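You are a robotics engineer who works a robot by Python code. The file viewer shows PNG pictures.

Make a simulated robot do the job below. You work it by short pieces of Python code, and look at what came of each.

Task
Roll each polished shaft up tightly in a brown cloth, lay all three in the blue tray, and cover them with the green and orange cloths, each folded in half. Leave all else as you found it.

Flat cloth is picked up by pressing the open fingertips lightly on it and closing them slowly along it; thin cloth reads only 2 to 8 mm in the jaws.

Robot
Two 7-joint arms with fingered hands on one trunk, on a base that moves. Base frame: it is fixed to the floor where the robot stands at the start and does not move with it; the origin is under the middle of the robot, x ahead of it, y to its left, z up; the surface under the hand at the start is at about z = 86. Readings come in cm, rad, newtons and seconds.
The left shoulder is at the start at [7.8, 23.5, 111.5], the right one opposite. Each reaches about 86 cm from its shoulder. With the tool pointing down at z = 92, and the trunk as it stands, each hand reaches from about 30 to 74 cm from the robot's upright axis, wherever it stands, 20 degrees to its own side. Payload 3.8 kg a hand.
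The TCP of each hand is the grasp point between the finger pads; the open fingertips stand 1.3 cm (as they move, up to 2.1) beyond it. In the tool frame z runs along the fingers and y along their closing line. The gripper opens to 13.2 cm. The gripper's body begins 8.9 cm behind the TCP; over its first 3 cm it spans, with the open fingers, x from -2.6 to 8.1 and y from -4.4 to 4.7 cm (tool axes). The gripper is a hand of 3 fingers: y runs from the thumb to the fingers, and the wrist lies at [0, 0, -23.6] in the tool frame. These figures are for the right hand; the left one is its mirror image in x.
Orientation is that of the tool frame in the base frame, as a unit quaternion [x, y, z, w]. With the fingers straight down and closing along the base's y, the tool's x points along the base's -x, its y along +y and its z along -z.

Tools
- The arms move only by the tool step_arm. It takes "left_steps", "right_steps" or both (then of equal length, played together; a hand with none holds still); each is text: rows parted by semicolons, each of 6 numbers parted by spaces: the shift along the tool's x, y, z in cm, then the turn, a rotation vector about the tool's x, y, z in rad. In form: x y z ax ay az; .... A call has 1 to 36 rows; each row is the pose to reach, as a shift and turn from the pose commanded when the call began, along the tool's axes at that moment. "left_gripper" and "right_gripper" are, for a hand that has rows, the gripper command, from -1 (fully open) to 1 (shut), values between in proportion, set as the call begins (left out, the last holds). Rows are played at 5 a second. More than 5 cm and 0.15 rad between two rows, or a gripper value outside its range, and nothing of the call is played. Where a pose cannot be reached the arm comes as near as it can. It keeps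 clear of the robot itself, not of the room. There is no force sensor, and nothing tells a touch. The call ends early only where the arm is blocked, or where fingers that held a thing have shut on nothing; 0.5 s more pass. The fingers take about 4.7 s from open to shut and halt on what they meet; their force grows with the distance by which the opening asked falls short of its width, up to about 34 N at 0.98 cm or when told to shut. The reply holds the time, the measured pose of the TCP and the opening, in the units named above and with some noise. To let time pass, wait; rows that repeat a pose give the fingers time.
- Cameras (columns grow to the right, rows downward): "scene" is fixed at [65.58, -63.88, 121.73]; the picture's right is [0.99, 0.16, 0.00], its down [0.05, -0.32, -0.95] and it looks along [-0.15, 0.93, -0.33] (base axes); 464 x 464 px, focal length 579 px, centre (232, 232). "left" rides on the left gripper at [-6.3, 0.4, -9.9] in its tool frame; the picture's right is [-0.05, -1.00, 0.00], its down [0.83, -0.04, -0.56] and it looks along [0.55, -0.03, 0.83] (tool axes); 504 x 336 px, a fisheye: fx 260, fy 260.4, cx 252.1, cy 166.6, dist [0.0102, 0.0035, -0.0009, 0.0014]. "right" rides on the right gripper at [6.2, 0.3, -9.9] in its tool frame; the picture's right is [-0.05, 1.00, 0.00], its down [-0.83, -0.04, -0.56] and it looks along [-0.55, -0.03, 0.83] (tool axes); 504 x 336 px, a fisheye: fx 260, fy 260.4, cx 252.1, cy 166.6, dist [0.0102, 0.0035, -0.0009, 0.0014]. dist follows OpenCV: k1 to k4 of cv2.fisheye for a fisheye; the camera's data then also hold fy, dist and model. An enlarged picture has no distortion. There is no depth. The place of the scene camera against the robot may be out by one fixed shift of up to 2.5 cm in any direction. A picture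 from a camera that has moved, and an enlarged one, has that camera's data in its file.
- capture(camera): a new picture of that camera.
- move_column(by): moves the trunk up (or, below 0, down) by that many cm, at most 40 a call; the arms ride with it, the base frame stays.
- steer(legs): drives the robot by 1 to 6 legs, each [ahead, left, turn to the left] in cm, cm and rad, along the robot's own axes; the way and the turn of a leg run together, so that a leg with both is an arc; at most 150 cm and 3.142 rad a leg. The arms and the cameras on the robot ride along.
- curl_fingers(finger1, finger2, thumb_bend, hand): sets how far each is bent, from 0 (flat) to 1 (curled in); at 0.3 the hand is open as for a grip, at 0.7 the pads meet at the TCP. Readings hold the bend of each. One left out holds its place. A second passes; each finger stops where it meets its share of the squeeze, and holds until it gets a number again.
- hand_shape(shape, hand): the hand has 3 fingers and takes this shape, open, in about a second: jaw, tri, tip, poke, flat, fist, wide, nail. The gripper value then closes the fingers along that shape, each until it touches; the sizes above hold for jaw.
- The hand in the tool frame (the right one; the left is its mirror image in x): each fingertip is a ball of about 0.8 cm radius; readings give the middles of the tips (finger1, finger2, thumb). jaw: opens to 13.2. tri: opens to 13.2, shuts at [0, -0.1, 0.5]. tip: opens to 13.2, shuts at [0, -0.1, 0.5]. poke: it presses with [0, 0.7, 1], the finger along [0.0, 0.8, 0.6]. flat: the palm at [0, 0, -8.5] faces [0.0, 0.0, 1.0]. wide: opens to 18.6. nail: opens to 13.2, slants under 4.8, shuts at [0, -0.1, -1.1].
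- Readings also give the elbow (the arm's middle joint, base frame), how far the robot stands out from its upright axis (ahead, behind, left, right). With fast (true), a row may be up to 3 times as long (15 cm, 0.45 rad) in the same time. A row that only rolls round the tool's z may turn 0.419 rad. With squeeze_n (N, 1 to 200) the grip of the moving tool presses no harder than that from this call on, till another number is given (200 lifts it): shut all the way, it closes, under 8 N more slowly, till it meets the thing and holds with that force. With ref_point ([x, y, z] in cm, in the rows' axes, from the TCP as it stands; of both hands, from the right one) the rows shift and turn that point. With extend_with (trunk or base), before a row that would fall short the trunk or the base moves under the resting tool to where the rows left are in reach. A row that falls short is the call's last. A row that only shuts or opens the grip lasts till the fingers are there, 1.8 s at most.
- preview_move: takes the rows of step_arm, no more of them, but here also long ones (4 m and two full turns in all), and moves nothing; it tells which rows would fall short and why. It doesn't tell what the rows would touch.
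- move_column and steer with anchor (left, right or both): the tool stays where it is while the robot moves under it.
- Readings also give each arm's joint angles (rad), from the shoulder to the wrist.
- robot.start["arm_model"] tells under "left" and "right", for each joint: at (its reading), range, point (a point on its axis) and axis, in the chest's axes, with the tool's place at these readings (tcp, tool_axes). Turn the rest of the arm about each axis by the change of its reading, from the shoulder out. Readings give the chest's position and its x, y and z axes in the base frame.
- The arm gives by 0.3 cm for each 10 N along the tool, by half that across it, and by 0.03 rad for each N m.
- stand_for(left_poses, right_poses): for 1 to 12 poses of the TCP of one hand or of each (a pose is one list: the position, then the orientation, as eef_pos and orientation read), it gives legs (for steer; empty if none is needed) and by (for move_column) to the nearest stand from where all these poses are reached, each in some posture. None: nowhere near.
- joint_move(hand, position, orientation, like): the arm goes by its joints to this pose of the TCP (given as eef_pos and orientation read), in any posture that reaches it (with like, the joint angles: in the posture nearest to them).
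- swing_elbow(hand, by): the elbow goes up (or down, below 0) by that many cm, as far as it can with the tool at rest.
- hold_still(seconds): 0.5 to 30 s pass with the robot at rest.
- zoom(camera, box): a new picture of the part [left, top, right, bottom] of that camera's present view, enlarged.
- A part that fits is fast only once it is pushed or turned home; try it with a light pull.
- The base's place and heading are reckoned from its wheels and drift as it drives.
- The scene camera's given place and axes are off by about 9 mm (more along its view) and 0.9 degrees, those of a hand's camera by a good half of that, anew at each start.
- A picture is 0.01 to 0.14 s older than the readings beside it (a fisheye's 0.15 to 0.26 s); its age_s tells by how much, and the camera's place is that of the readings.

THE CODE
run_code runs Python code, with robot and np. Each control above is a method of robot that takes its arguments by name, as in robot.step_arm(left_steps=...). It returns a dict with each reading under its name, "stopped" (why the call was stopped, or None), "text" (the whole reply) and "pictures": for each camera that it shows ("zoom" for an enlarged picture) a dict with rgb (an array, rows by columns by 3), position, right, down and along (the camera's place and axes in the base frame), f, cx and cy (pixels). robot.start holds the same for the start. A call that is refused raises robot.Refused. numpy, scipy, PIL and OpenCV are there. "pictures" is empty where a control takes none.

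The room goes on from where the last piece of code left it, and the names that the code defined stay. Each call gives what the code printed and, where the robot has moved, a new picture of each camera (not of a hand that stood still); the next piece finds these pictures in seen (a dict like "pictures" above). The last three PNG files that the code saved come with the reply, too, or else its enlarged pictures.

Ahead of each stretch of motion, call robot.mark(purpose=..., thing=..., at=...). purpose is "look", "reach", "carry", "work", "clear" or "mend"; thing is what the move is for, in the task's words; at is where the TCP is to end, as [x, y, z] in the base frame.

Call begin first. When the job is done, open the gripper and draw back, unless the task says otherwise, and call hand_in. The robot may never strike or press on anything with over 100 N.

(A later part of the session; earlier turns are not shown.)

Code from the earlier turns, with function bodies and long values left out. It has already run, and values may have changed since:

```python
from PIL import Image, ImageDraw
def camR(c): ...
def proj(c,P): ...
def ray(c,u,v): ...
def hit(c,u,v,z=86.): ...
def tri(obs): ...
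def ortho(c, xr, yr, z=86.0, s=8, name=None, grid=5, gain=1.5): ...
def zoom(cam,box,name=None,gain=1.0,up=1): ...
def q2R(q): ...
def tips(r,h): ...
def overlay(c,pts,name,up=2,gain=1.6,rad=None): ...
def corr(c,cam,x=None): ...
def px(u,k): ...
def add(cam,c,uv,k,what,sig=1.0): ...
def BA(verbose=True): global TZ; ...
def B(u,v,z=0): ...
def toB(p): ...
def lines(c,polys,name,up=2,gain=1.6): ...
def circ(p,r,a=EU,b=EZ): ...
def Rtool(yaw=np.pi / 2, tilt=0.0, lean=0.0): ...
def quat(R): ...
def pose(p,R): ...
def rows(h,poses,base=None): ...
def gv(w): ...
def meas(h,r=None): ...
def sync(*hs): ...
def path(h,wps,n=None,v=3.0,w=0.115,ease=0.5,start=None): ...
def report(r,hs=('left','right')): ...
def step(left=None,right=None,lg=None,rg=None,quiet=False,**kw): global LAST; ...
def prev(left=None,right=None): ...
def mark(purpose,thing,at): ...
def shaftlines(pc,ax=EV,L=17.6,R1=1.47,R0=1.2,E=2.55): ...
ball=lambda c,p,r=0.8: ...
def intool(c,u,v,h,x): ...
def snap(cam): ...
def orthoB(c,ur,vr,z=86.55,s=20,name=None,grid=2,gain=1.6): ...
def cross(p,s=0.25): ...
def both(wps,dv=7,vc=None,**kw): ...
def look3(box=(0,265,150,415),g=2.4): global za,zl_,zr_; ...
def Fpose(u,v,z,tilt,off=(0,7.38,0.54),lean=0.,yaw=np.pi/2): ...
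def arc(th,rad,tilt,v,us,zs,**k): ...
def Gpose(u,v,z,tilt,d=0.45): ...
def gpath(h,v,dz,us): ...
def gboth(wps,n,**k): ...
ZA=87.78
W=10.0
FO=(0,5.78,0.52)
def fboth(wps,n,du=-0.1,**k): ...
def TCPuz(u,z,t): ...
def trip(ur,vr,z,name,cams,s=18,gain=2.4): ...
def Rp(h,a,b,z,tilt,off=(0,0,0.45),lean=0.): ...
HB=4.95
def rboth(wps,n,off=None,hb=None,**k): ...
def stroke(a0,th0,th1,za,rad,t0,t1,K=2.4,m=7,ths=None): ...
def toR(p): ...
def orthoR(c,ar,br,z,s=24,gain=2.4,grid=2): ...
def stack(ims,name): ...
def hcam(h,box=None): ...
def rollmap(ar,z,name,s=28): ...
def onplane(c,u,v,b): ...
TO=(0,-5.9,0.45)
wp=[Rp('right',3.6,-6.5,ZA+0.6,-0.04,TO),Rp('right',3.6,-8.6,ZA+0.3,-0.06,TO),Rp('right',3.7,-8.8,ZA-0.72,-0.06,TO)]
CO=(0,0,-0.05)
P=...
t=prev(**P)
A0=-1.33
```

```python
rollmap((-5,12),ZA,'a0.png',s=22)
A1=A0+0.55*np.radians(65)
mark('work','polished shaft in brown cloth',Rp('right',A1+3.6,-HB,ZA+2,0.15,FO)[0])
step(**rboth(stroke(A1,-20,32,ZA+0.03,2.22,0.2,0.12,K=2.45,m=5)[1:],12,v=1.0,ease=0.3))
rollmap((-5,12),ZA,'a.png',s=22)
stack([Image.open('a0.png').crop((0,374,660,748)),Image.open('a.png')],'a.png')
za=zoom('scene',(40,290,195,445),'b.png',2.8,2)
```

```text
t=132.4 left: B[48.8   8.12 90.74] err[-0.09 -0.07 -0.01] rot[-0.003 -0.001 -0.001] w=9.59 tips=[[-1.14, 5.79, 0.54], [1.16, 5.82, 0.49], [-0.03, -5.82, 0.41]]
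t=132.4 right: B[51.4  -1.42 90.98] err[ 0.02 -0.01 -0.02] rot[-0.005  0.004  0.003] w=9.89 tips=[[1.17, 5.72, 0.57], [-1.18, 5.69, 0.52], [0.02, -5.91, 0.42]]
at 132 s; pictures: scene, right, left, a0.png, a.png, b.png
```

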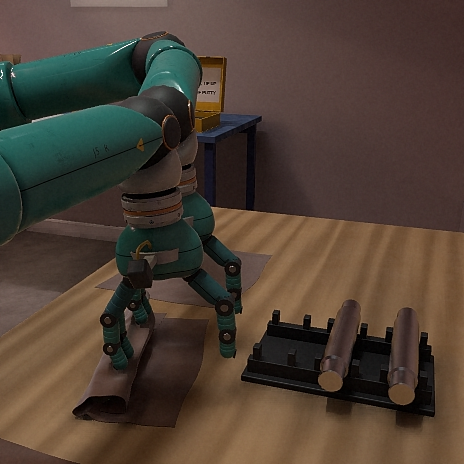

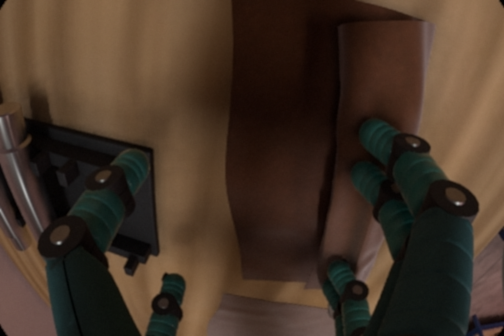

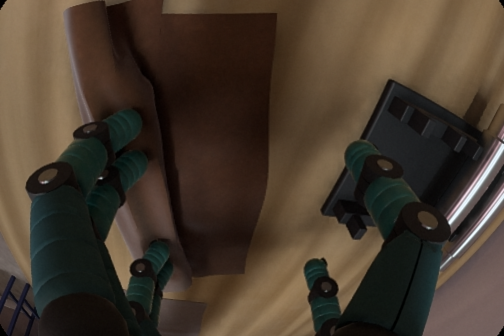

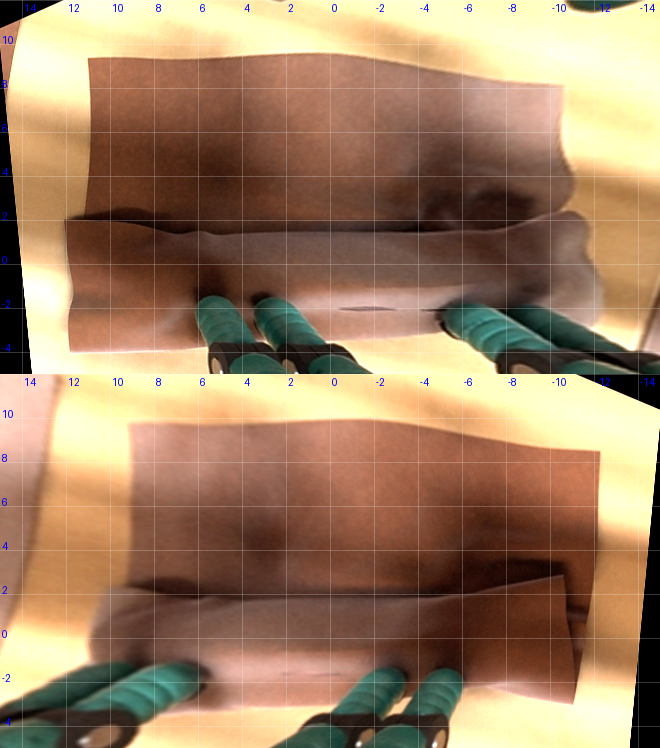

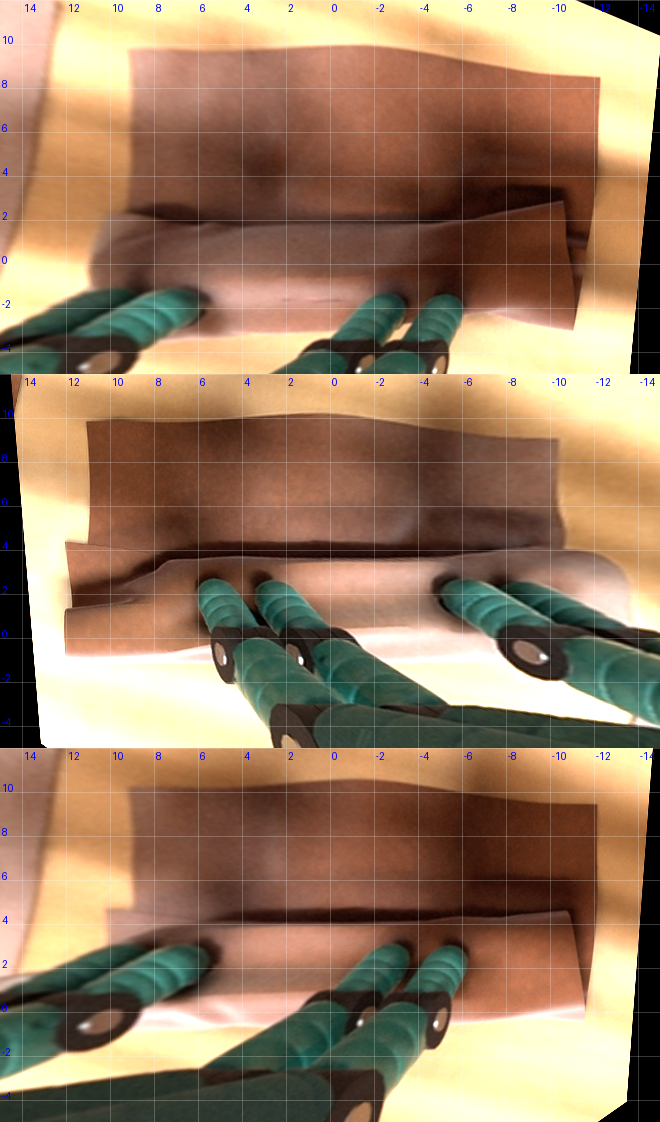

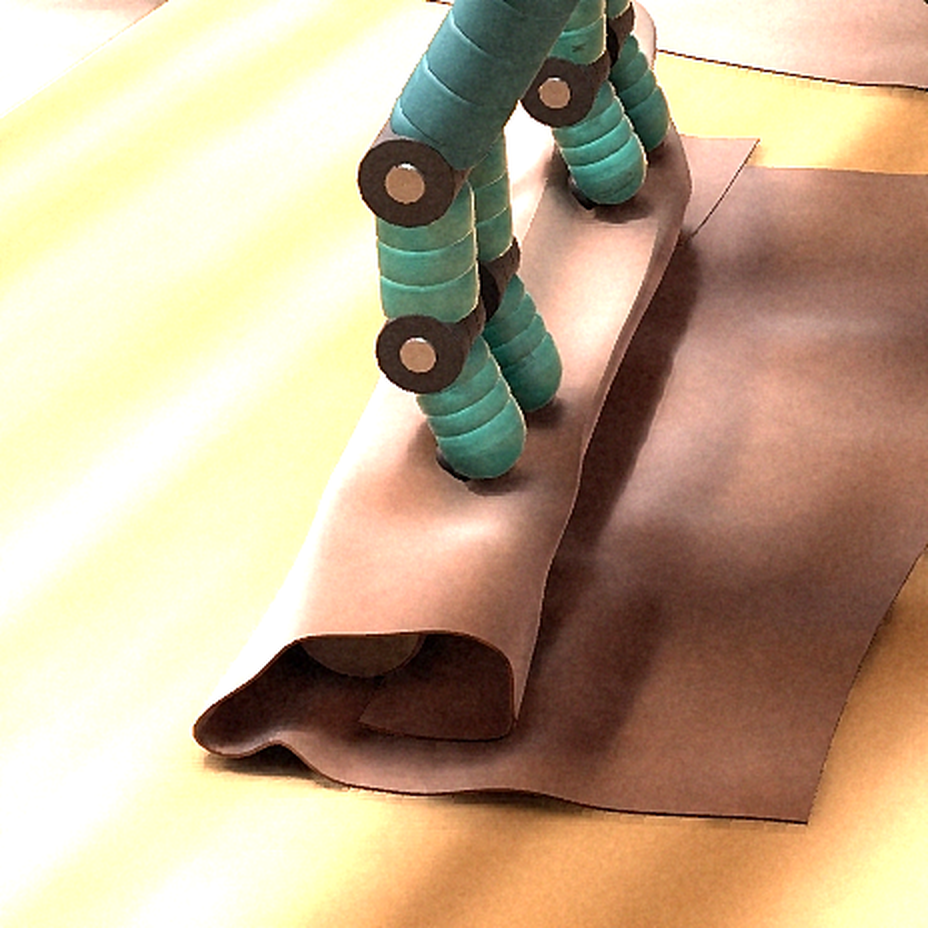

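```python
print('shaft end',toR(hit(corr(za,'scene'),362/2,628/2,88.0)))
def ret(a_from,a_s,za_,t):
    return [(a_from-0.3,za_+3.2,t),(a_s-0.8,za_+3.5,t),(a_s-2.9,za_+2.1,t),(a_s-2.85,za_+1.1,t)]
A1=1.45; ZB=ZA+0.12
wp=ret(2.75,A1,ZB,0.35)
P=rboth(wp,9,v=1.0,ease=0.3)
for h,sg in(('left',1),('right',-1)): P[h]+=path(h,[Rp(h,a,sg*HB,z,t,FO) for a,z,t in stroke(A1,-68,32,ZB,2.25,0.35,0.33,K=2.5,m=8)],n=22,v=1.0,ease=0.25,start=P[h][-1])
t=prev(**P)
if 'every row' in t:
    step(**P)
    rollmap((-2,15),ZA,'a.png',s=26)
    za=zoom('scene',(70,290,225,445),'b.png',2.8,2)
```

```text
shaft end [ 1.40275333 -9.59547869 88.        ]
every row is in reach
t=139.1 left: B[52.67  9.11 92.04] err[-0.04 -0.03  0.02] rot[-0.003  0.001 -0.003] w=9.58 tips=[[-1.14, 5.79, 0.54], [1.16, 5.82, 0.49], [-0.03, -5.82, 0.41]]
t=139.1 right: B[55.23 -0.44 92.26] err[ 0.04  0.02 -0.01] rot[0.002 0.002 0.003] w=9.94 tips=[[1.14, 5.82, 0.59], [-1.18, 5.85, 0.49], [0.02, -5.91, 0.42]]
at 139 s; pictures: scene, right, left, a.png, b.png
```

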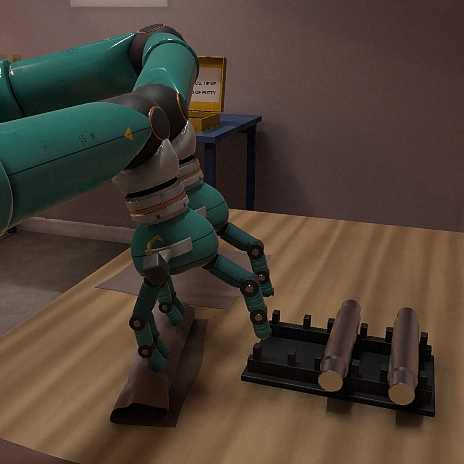

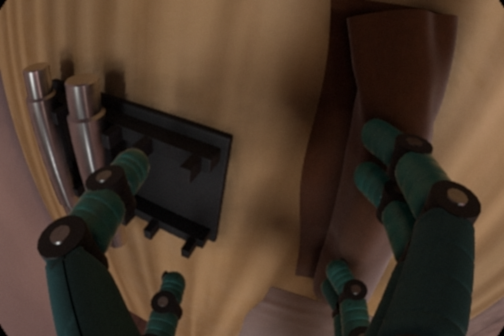

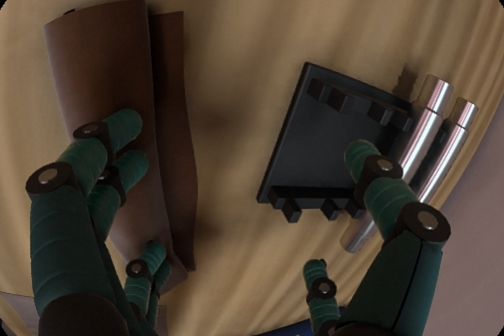

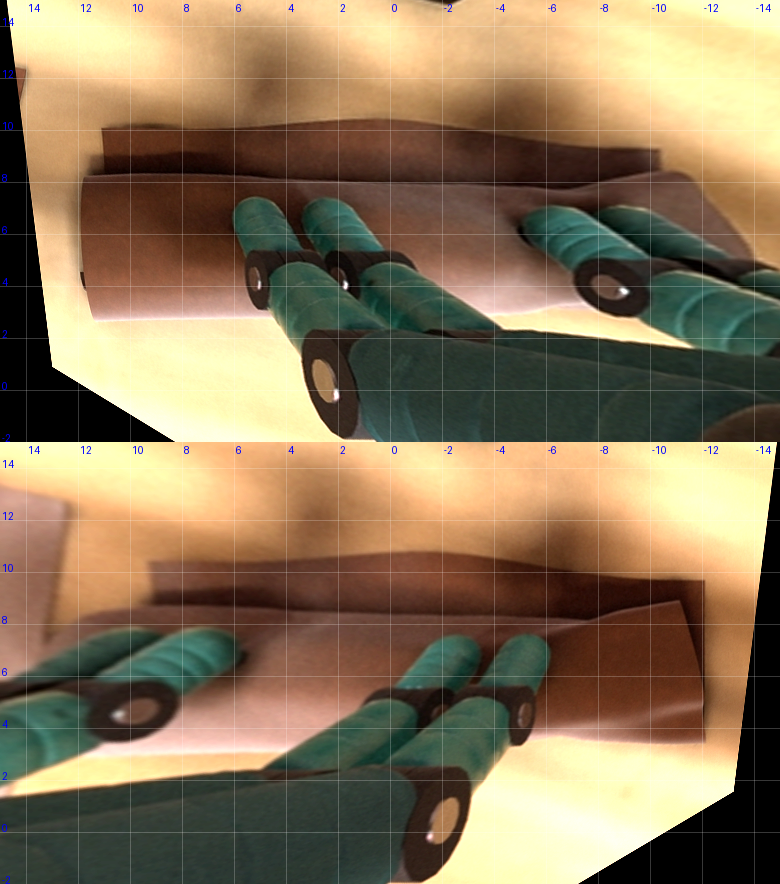

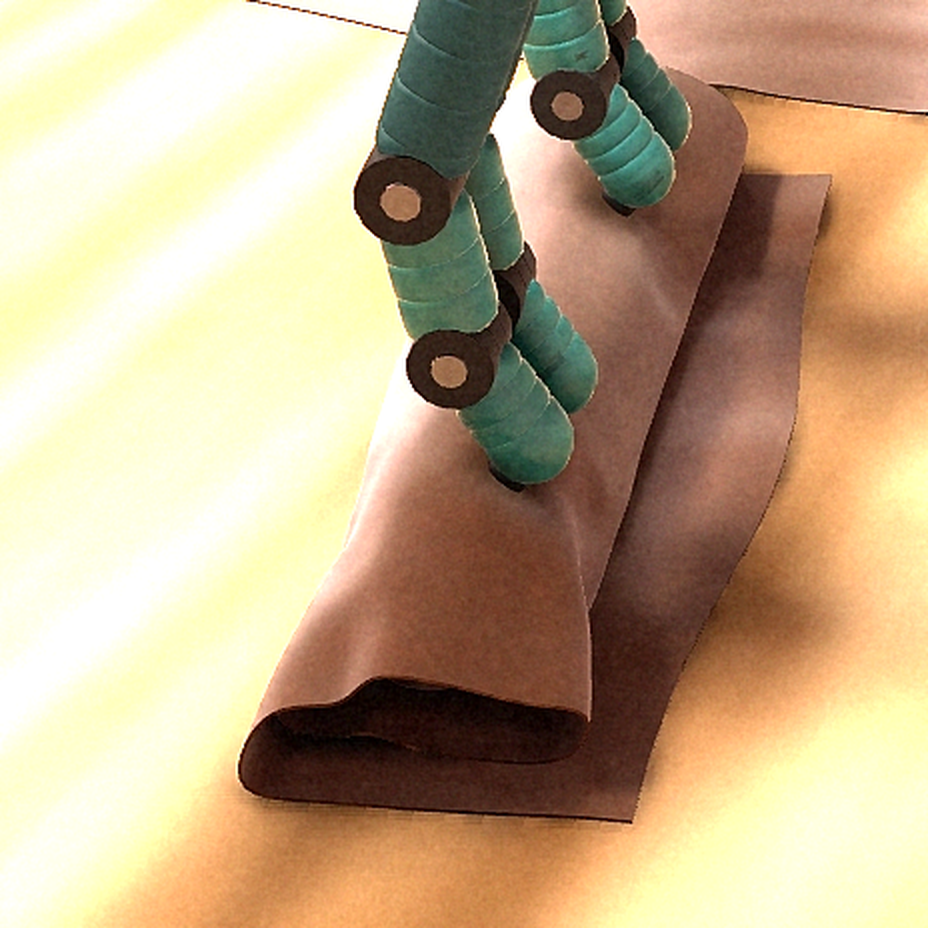

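```python
zb=zoom('scene',(102,372,182,452),'b.png',4.5,2); cs=corr(zb,'scene')
zoom('left',(30,0,200,170),'a.png',2.6,1.7); zoom('right',(320,0,480,160),'c.png',3.2,1.7);
```

```text
at 139 s; pictures: b.png, a.png, c.png
```

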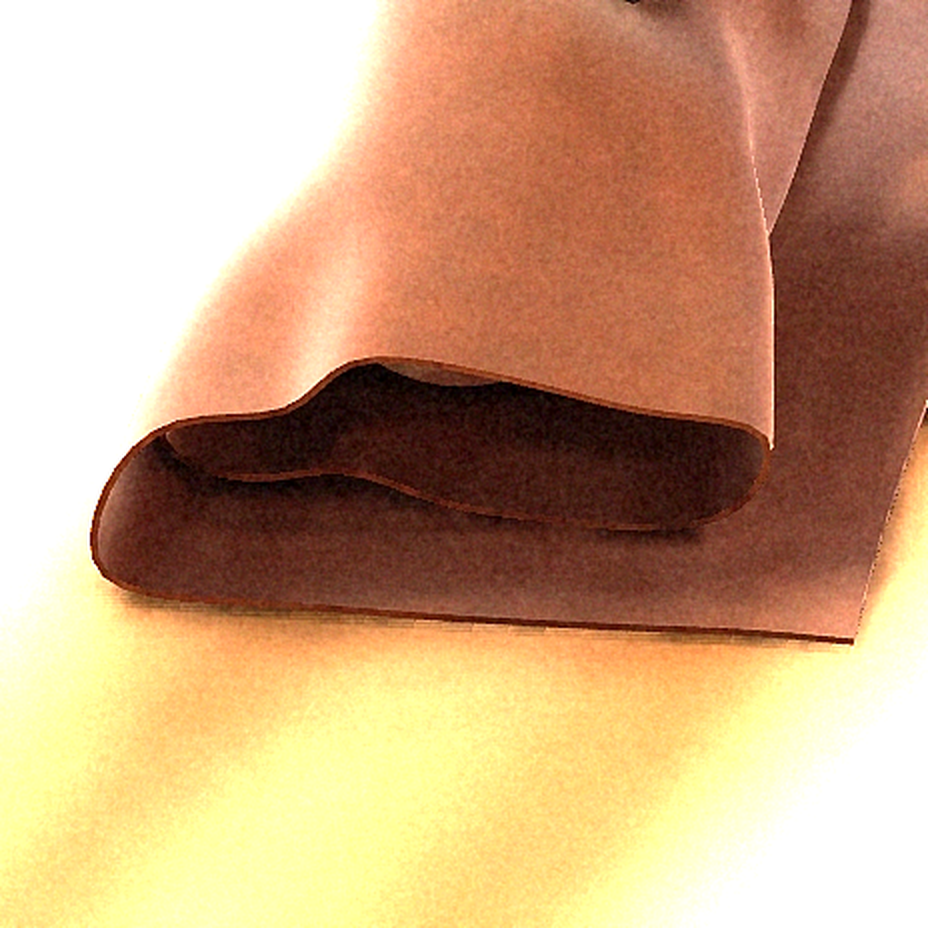

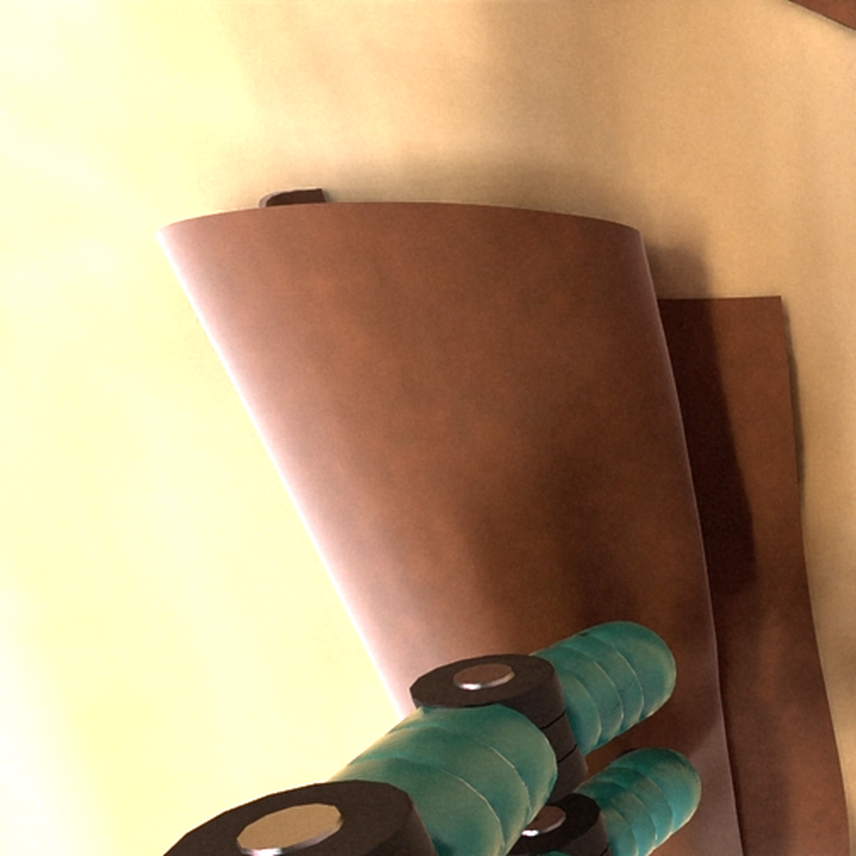

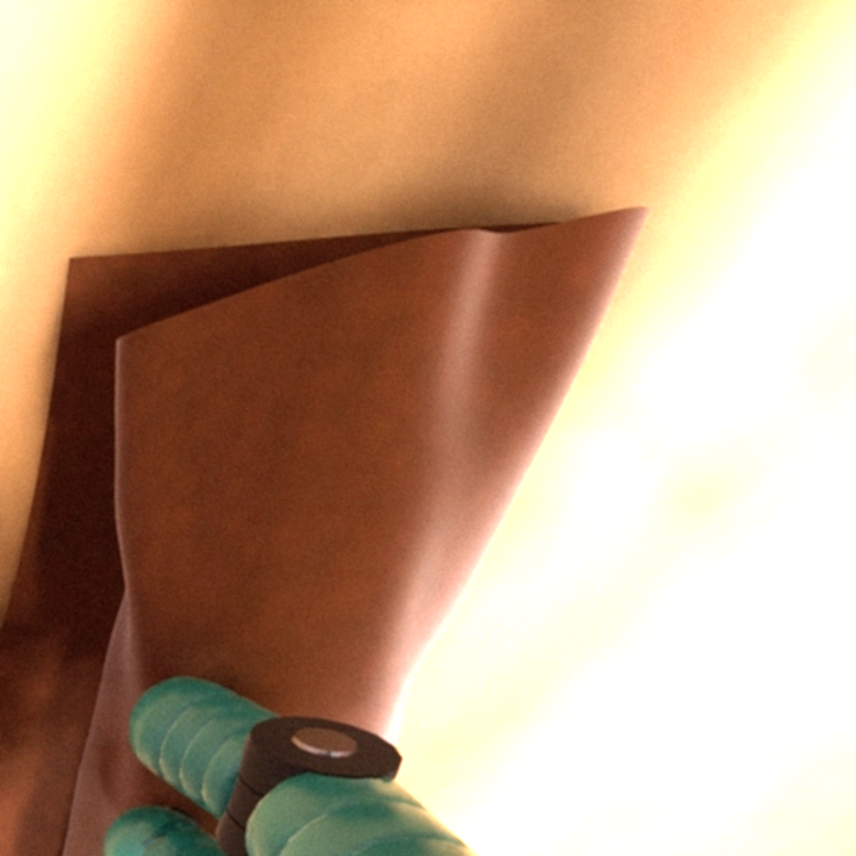

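```python
def rstroke(a0,th0,th1,za,rad,t0,t1,K=2.4,m=7):
    out=[]
    for th,t in zip(np.radians(np.linspace(th0,th1,m)),np.linspace(t0,t1,m)):
        s=K*(th-np.radians(th0)); r=rad+0.12*np.clip(-th/0.5,0,1)
        out.append((a0+s+r*np.sin(th),za+r*np.cos(th),t))
    return out
def chain(segs,hb=None):
    """segs: list of (waypoints [(a,z,tilt,off)], n, kwargs)"""
    hb=HB if hb is None else hb; P={}
    for h,sg in(('left',1),('right',-1)):
        P[h]=[]
        for wps,n,k in segs:
            P[h]+=path(h,[Rp(h,a,sg*hb,z,t,o) for a,z,t,o in wps],n=n,start=P[h][-1] if P[h] else None,**k)
    return P
wo=lambda wps,o:[(a,z,t,o) for a,z,t in wps]
mark('mend','polished shaft in brown cloth',Rp('right',-1.8,-HB,ZA+2.2,-0.1,TO)[0])
P=chain([([(6.5,ZA+3.5,0.3,FO),(1,ZA+3.9,0.1,FO),(10.4,ZA+2.2,-0.08,TO),(9.9,ZA+0.6,-0.1,TO)],11,dict(ease=0.3)),
         ([(7.8,ZA+0.55,-0.1,TO)]+wo(rstroke(3.5,76,-25,ZA+0.05,2.33,-0.1,-0.1,m=7),TO),25,dict(v=1.0,ease=0.2))])
t=prev(**P)
if 'every row' in t:
    step(**P)
    stack([orthoR(hcam('left',(168,0,504,336)),(-6,12),(-15,15),ZA,s=26),orthoR(hcam('right',(0,0,336,336)),(-6,12),(-15,15),ZA,s=26)],'a.png')
    za=zoom('scene',(35,290,195,450),'b.png',2.8,2)
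```

```text
every row is in reach
t=147.0 left: B[33.29  4.28 90.86] err[-0.06 -0.03  0.04] rot[-0.005  0.005 -0.002] w=9.58 tips=[[-1.14, 5.79, 0.54], [1.16, 5.82, 0.49], [-0.03, -5.82, 0.41]]
t=147.0 right: B[35.88 -5.28 91.28] err[0.05 0.01 0.21] rot[-0.002 -0.011  0.003] w=10.0 tips=[[1.13, 5.8, 0.48], [-1.18, 5.85, 0.49], [-0.04, -6.02, 0.36]]
at 147 s; pictures: scene, right, left, a.png, b.png
```

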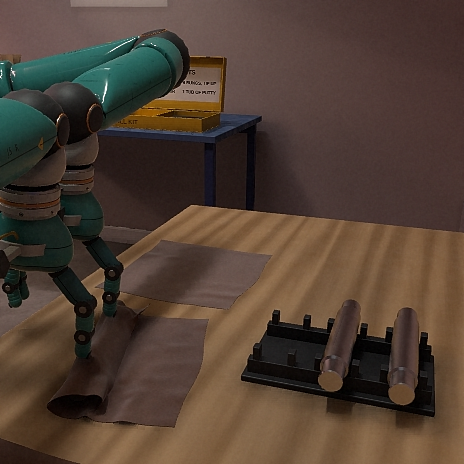

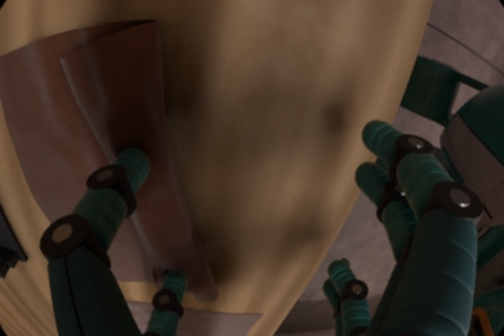

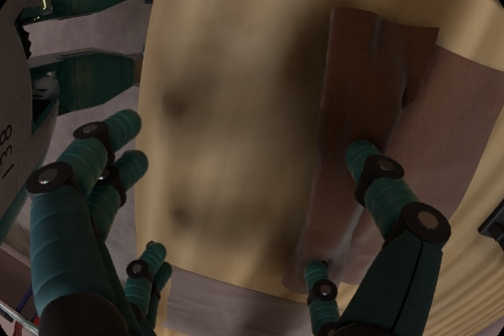

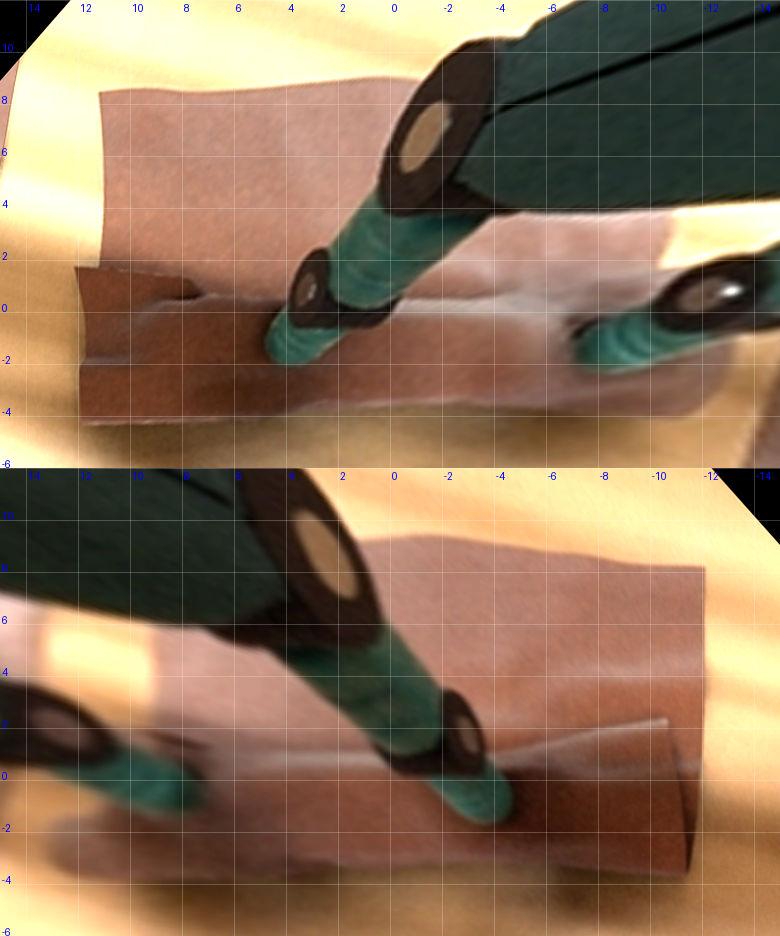

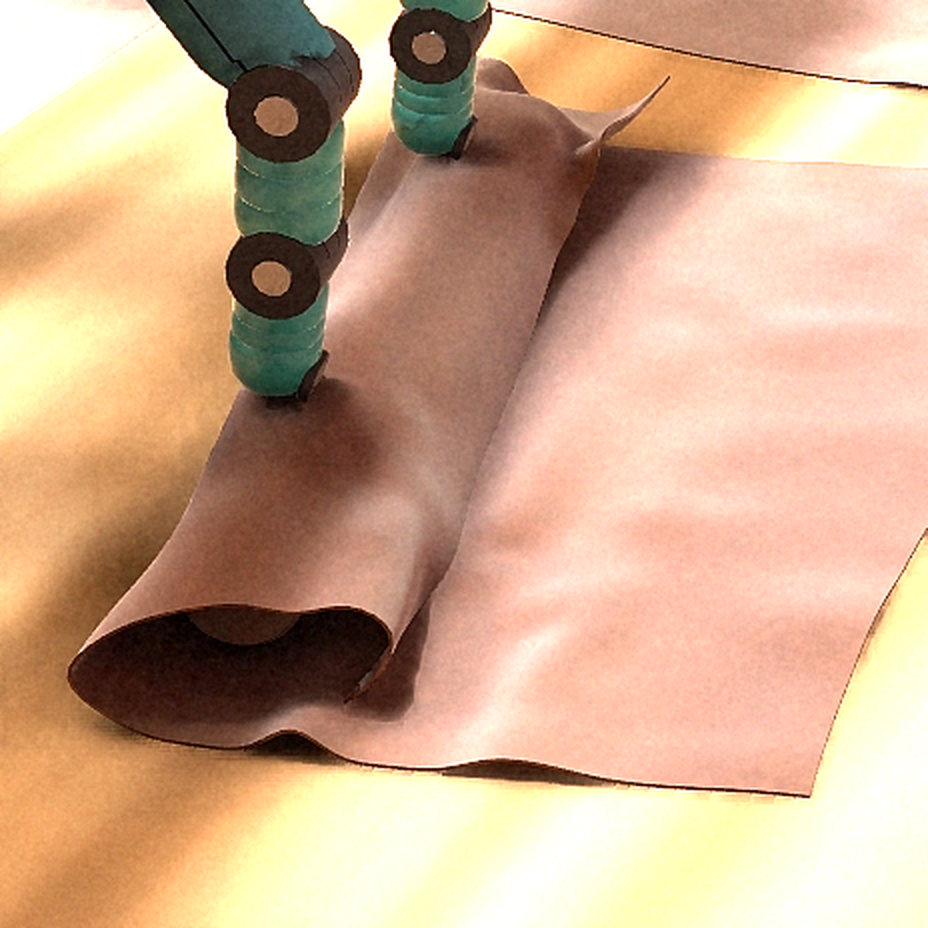

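```python
cs=corr(za,'scene')
print('shaft end',toR(hit(cs,243/2,597/2,87.95)))
print('far corner',toR(hit(cs,810/2,796/2,86.5)))
zb=zoom('scene',(80,295,180,395),'b.png',3.0,2)
zoom('left',(290,0,470,180),'a.png',2.6,1.7); zoom('right',(40,0,260,220),'c.png',3.0,1.7);
```

```text
shaft end [-1.16357707 -9.4261231  87.95      ]
far corner [  9.61060763 -12.11302206  86.5       ]
at 147 s; pictures: b.png, a.png, c.png
```

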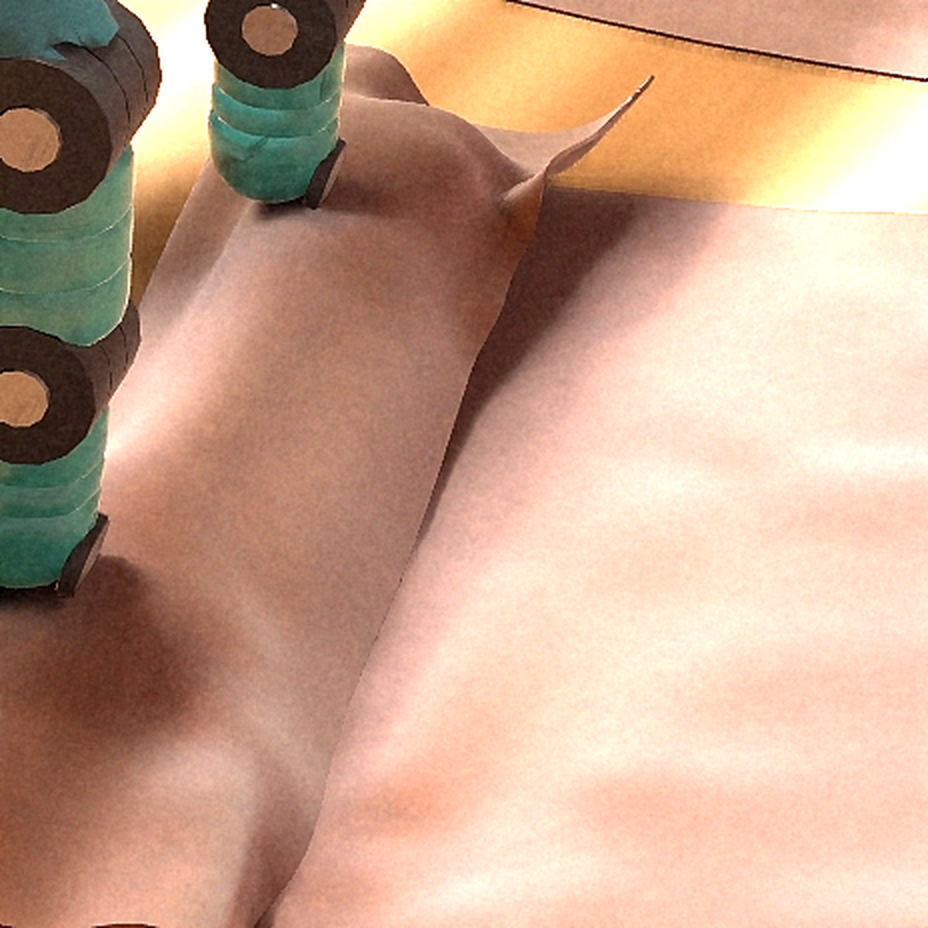

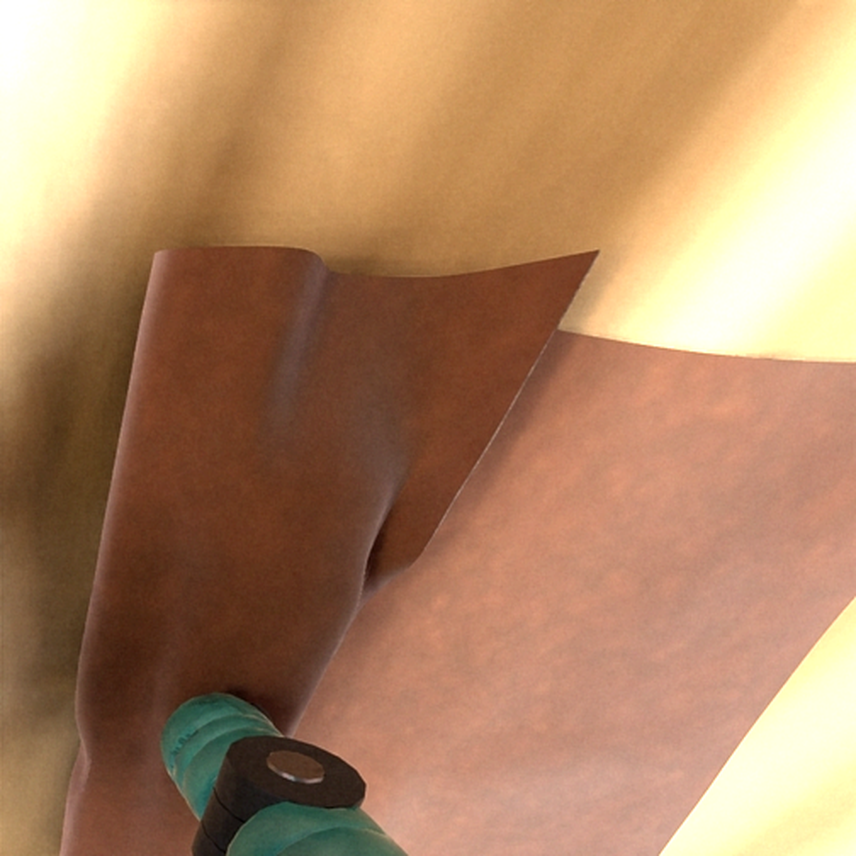

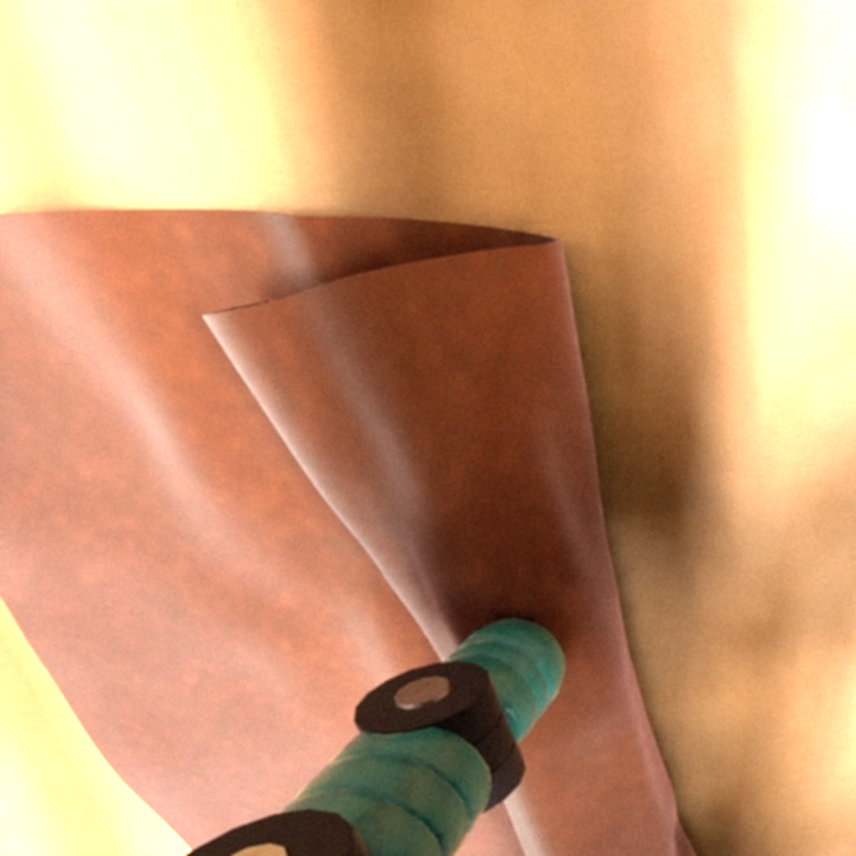

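```python
A0=-1.16
def pol(a0,th,r,t,o,za_=None): 
    za_=ZA if za_ is None else za_
    return (a0+r*np.sin(np.radians(th)),za_+r*np.cos(np.radians(th)),t,o)
mark('work','brown cloth',Rp('right',A0+2.2,-HB,ZA-0.2,-0.08,TO)[0])
P=chain([([pol(A0,-18,3.1,-0.1,TO),pol(A0,20,3.3,-0.1,TO),pol(A0,58,3.2,-0.1,TO),pol(A0,73,2.8,-0.1,TO)],9,dict(v=1.0,ease=0.3)),
         ([pol(A0,76,2.38,-0.1,TO),pol(A0-0.25,95,2.38,-0.1,TO)],7,dict(v=1.0,ease=0.5))])
step(**P)
stack([orthoR(hcam('left',(168,0,504,336)),(-6,12),(-15,15),ZA,s=26),orthoR(hcam('right',(0,0,336,336)),(-6,12),(-15,15),ZA,s=26)],'a.png')
za=zoom('scene',(35,290,195,450),'b.png',2.8,2)
```

```text
t=151.1 left: B[35.9   4.93 88.43] err[-0.09 -0.05  0.07] rot[-0.002  0.005 -0.002] w=9.58 tips=[[-1.14, 5.79, 0.54], [1.16, 5.82, 0.49], [-0.03, -5.82, 0.41]]
t=151.1 right: B[38.52 -4.7  88.62] err[ 0.04 -0.07  0.01] rot[-0.006  0.     0.001] w=9.96 tips=[[1.13, 5.8, 0.48], [-1.18, 5.85, 0.49], [-0.01, -5.89, 0.41]]
at 151 s; pictures: scene, right, left, a.png, b.png
```

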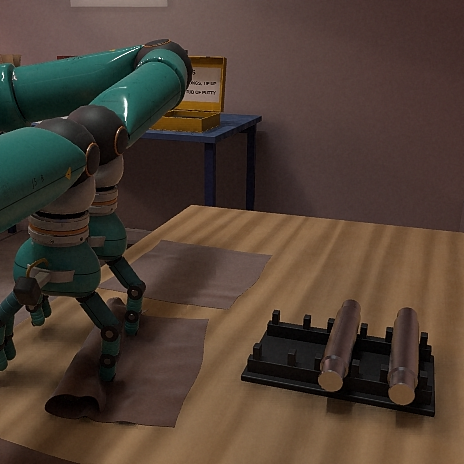

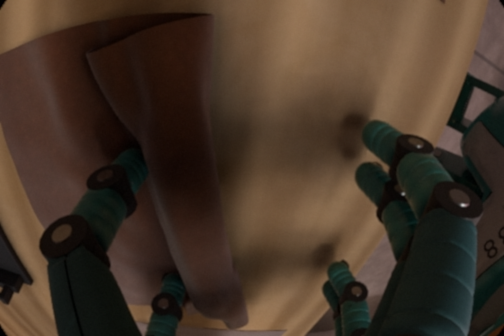

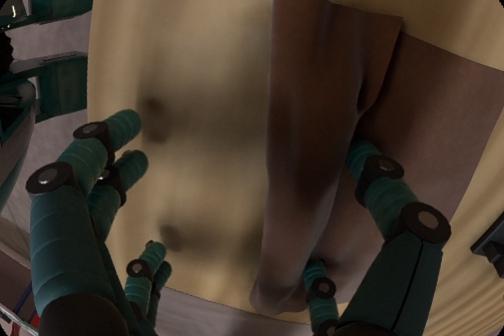

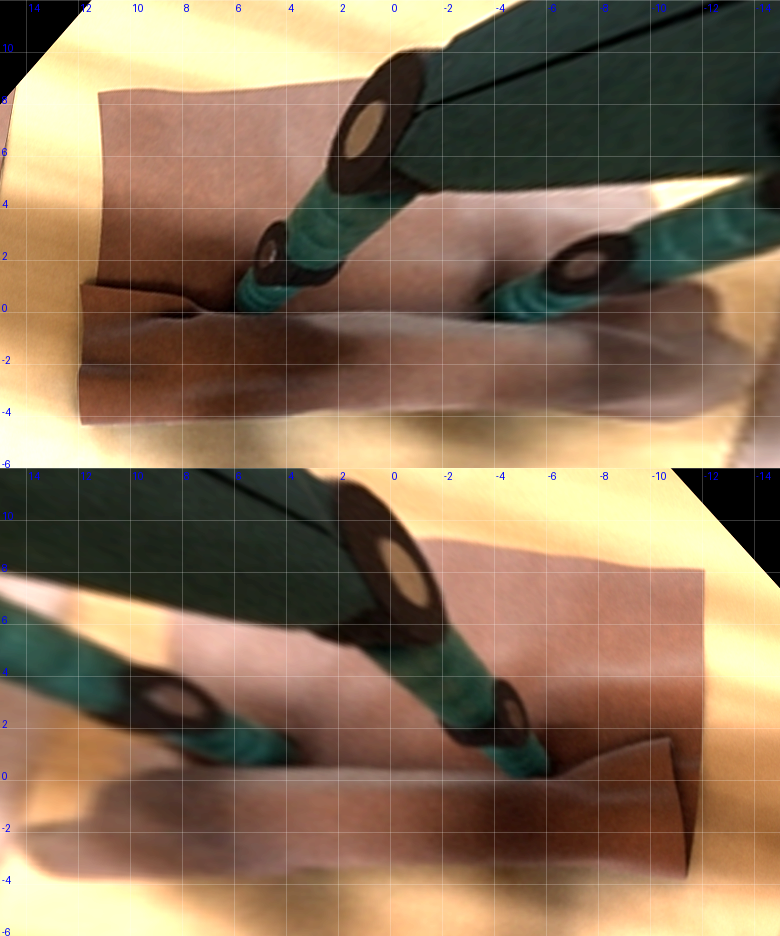

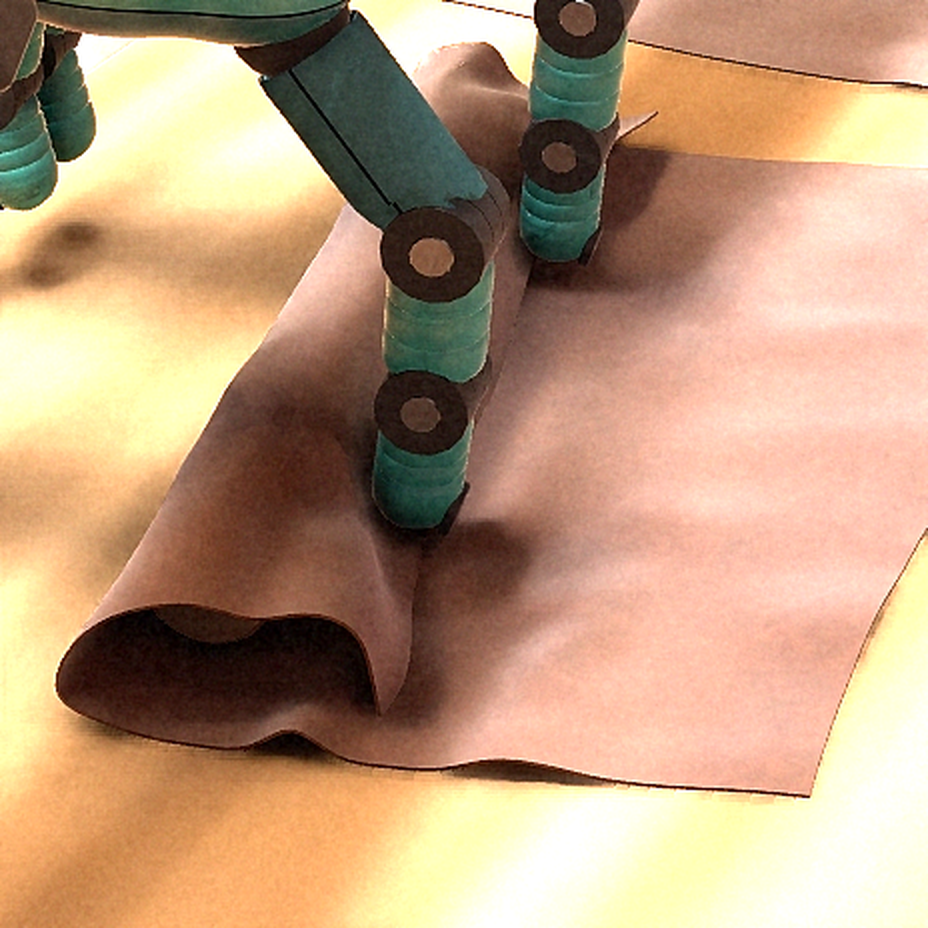

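```python
A0=-1.7
mark('work','polished shaft in brown cloth',Rp('right',A0+5.3,-HB,ZA+1.9,0.25,FO)[0])
P=chain([([(1.8,ZA+0.2,-0.09,TO),(3.5,ZA+2.0,0.02,TO),(A0-4.0,ZA+1.9,0.22,FO),pol(A0,-56,2.9,0.28,FO)],11,dict(v=1.3,ease=0.3)),
         (wo(stroke(A0,-52,36,ZA+0.05,2.2,0.28,0.25,K=2.45,m=8),FO),22,dict(v=1.0,ease=0.25))])
t=prev(**P)
if 'every row' in t:
    step(**P)
    rollmap((-4,13),ZA,'a.png',s=26)
    za=zoom('scene',(45,290,200,445),'b.png',2.8,2)
```

```text
every row is in reach
t=158.1 left: B[49.25  8.32 91.46] err[-0.08  0.01  0.07] rot[-0.006 -0.001 -0.001] w=9.59 tips=[[-1.14, 5.79, 0.54], [1.16, 5.82, 0.49], [-0.03, -5.82, 0.41]]
t=158.1 right: B[51.9  -1.32 91.72] err[ 0.07 -0.02  0.08] rot[-0.     0.002  0.002] w=9.8 tips=[[1.22, 5.56, 0.65], [-1.17, 5.76, 0.52], [-0.01, -5.89, 0.41]]
at 158 s; pictures: scene, right, left, a.png, b.png
```

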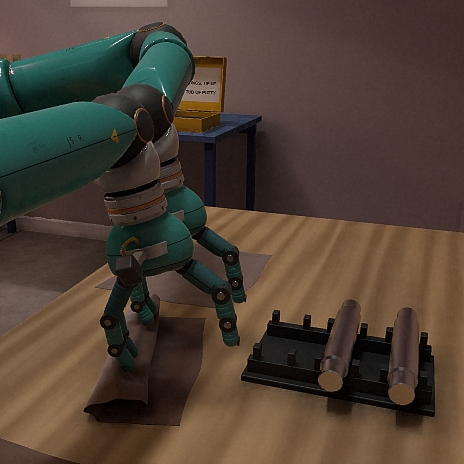

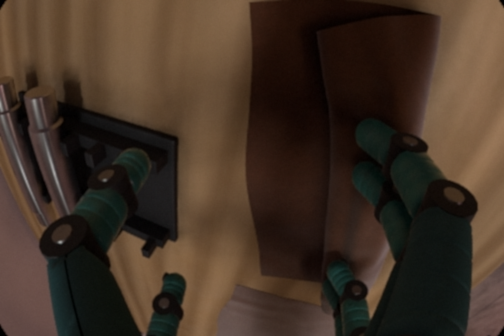

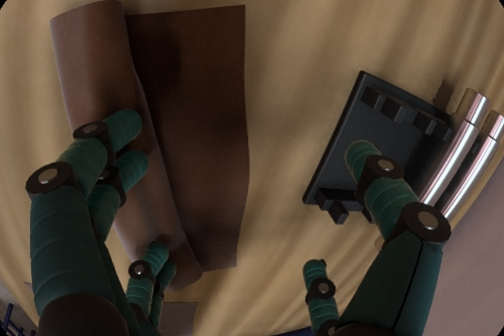

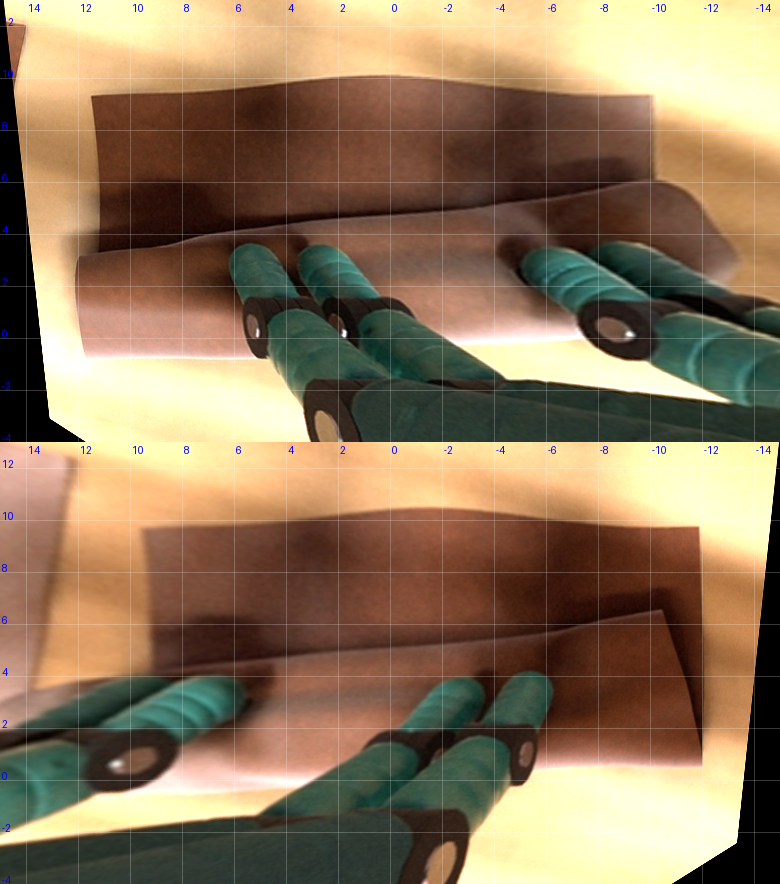

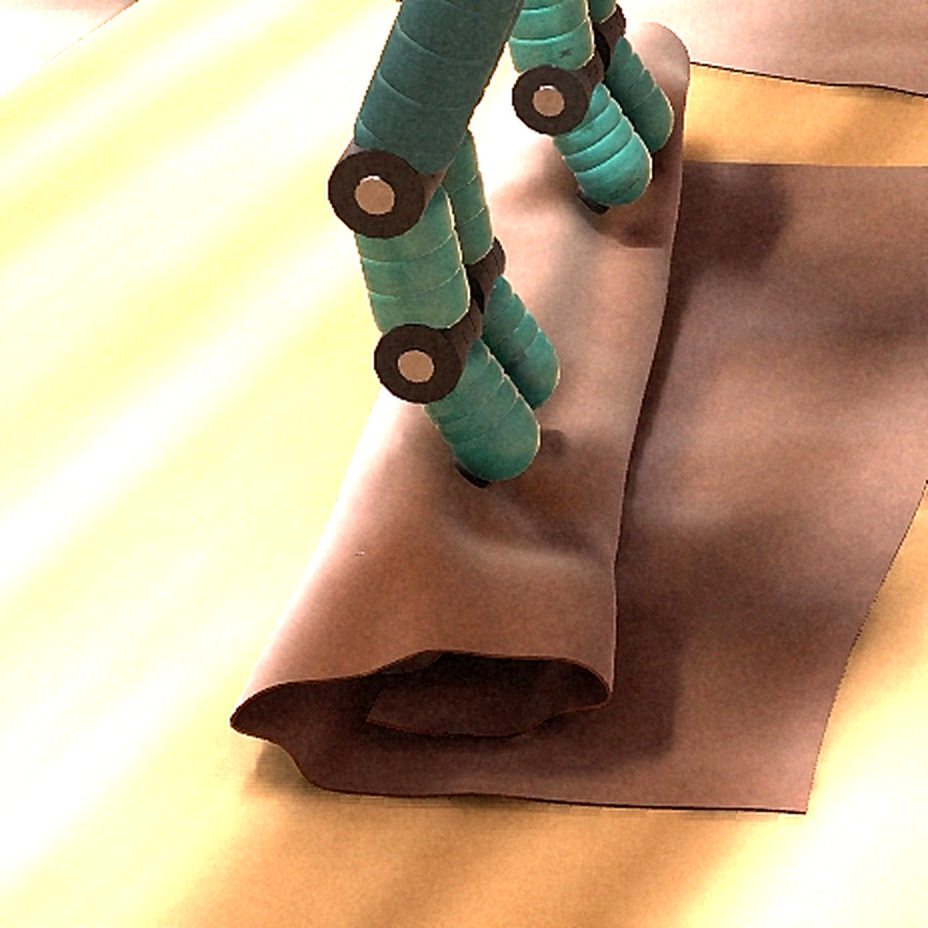

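```python
A0=2.15
mark('mend','polished shaft in brown cloth',Rp('right',-3.2,-HB,ZA+2.2,-0.1,TO)[0])
P=chain([([(3.0,ZA+3.4,0.22,FO),(-2.5,ZA+3.8,0.05,FO),(A0+4.6,ZA+2.2,-0.08,TO),(A0+4.1,ZA+0.65,-0.1,TO)],11,dict(ease=0.3)),
         ([(A0+2.4,ZA+0.62,-0.1,TO)]+wo(rstroke(A0-0.6,76,-18,ZA+0.03,2.36,-0.1,-0.1,m=7),TO),23,dict(v=1.0,ease=0.2))])
t=prev(**P)
if 'every row' in t:
    step(**P)
    stack([orthoR(hcam('left',(168,0,504,336)),(-7,13),(-15,15),86.4,s=24),orthoR(hcam('right',(0,0,336,336)),(-7,13),(-15,15),86.4,s=24)],'a.png')
    za=zoom('scene',(30,290,200,460),'b.png',2.8,2)
```

```text
every row is in reach
t=165.5 left: B[31.9   3.94 90.97] err[-0.1  -0.04  0.06] rot[-0.002  0.002  0.001] w=9.59 tips=[[-1.14, 5.79, 0.54], [1.16, 5.82, 0.49], [-0.03, -5.82, 0.41]]
t=165.5 right: B[34.45 -5.65 91.24] err[-0.05 -0.03  0.08] rot[ 0.003 -0.005  0.003] w=9.94 tips=[[1.14, 5.92, 0.46], [-1.18, 5.82, 0.54], [0.07, -5.81, 0.36]]
at 168 s; pictures: scene, right, left, a.png, b.png
```

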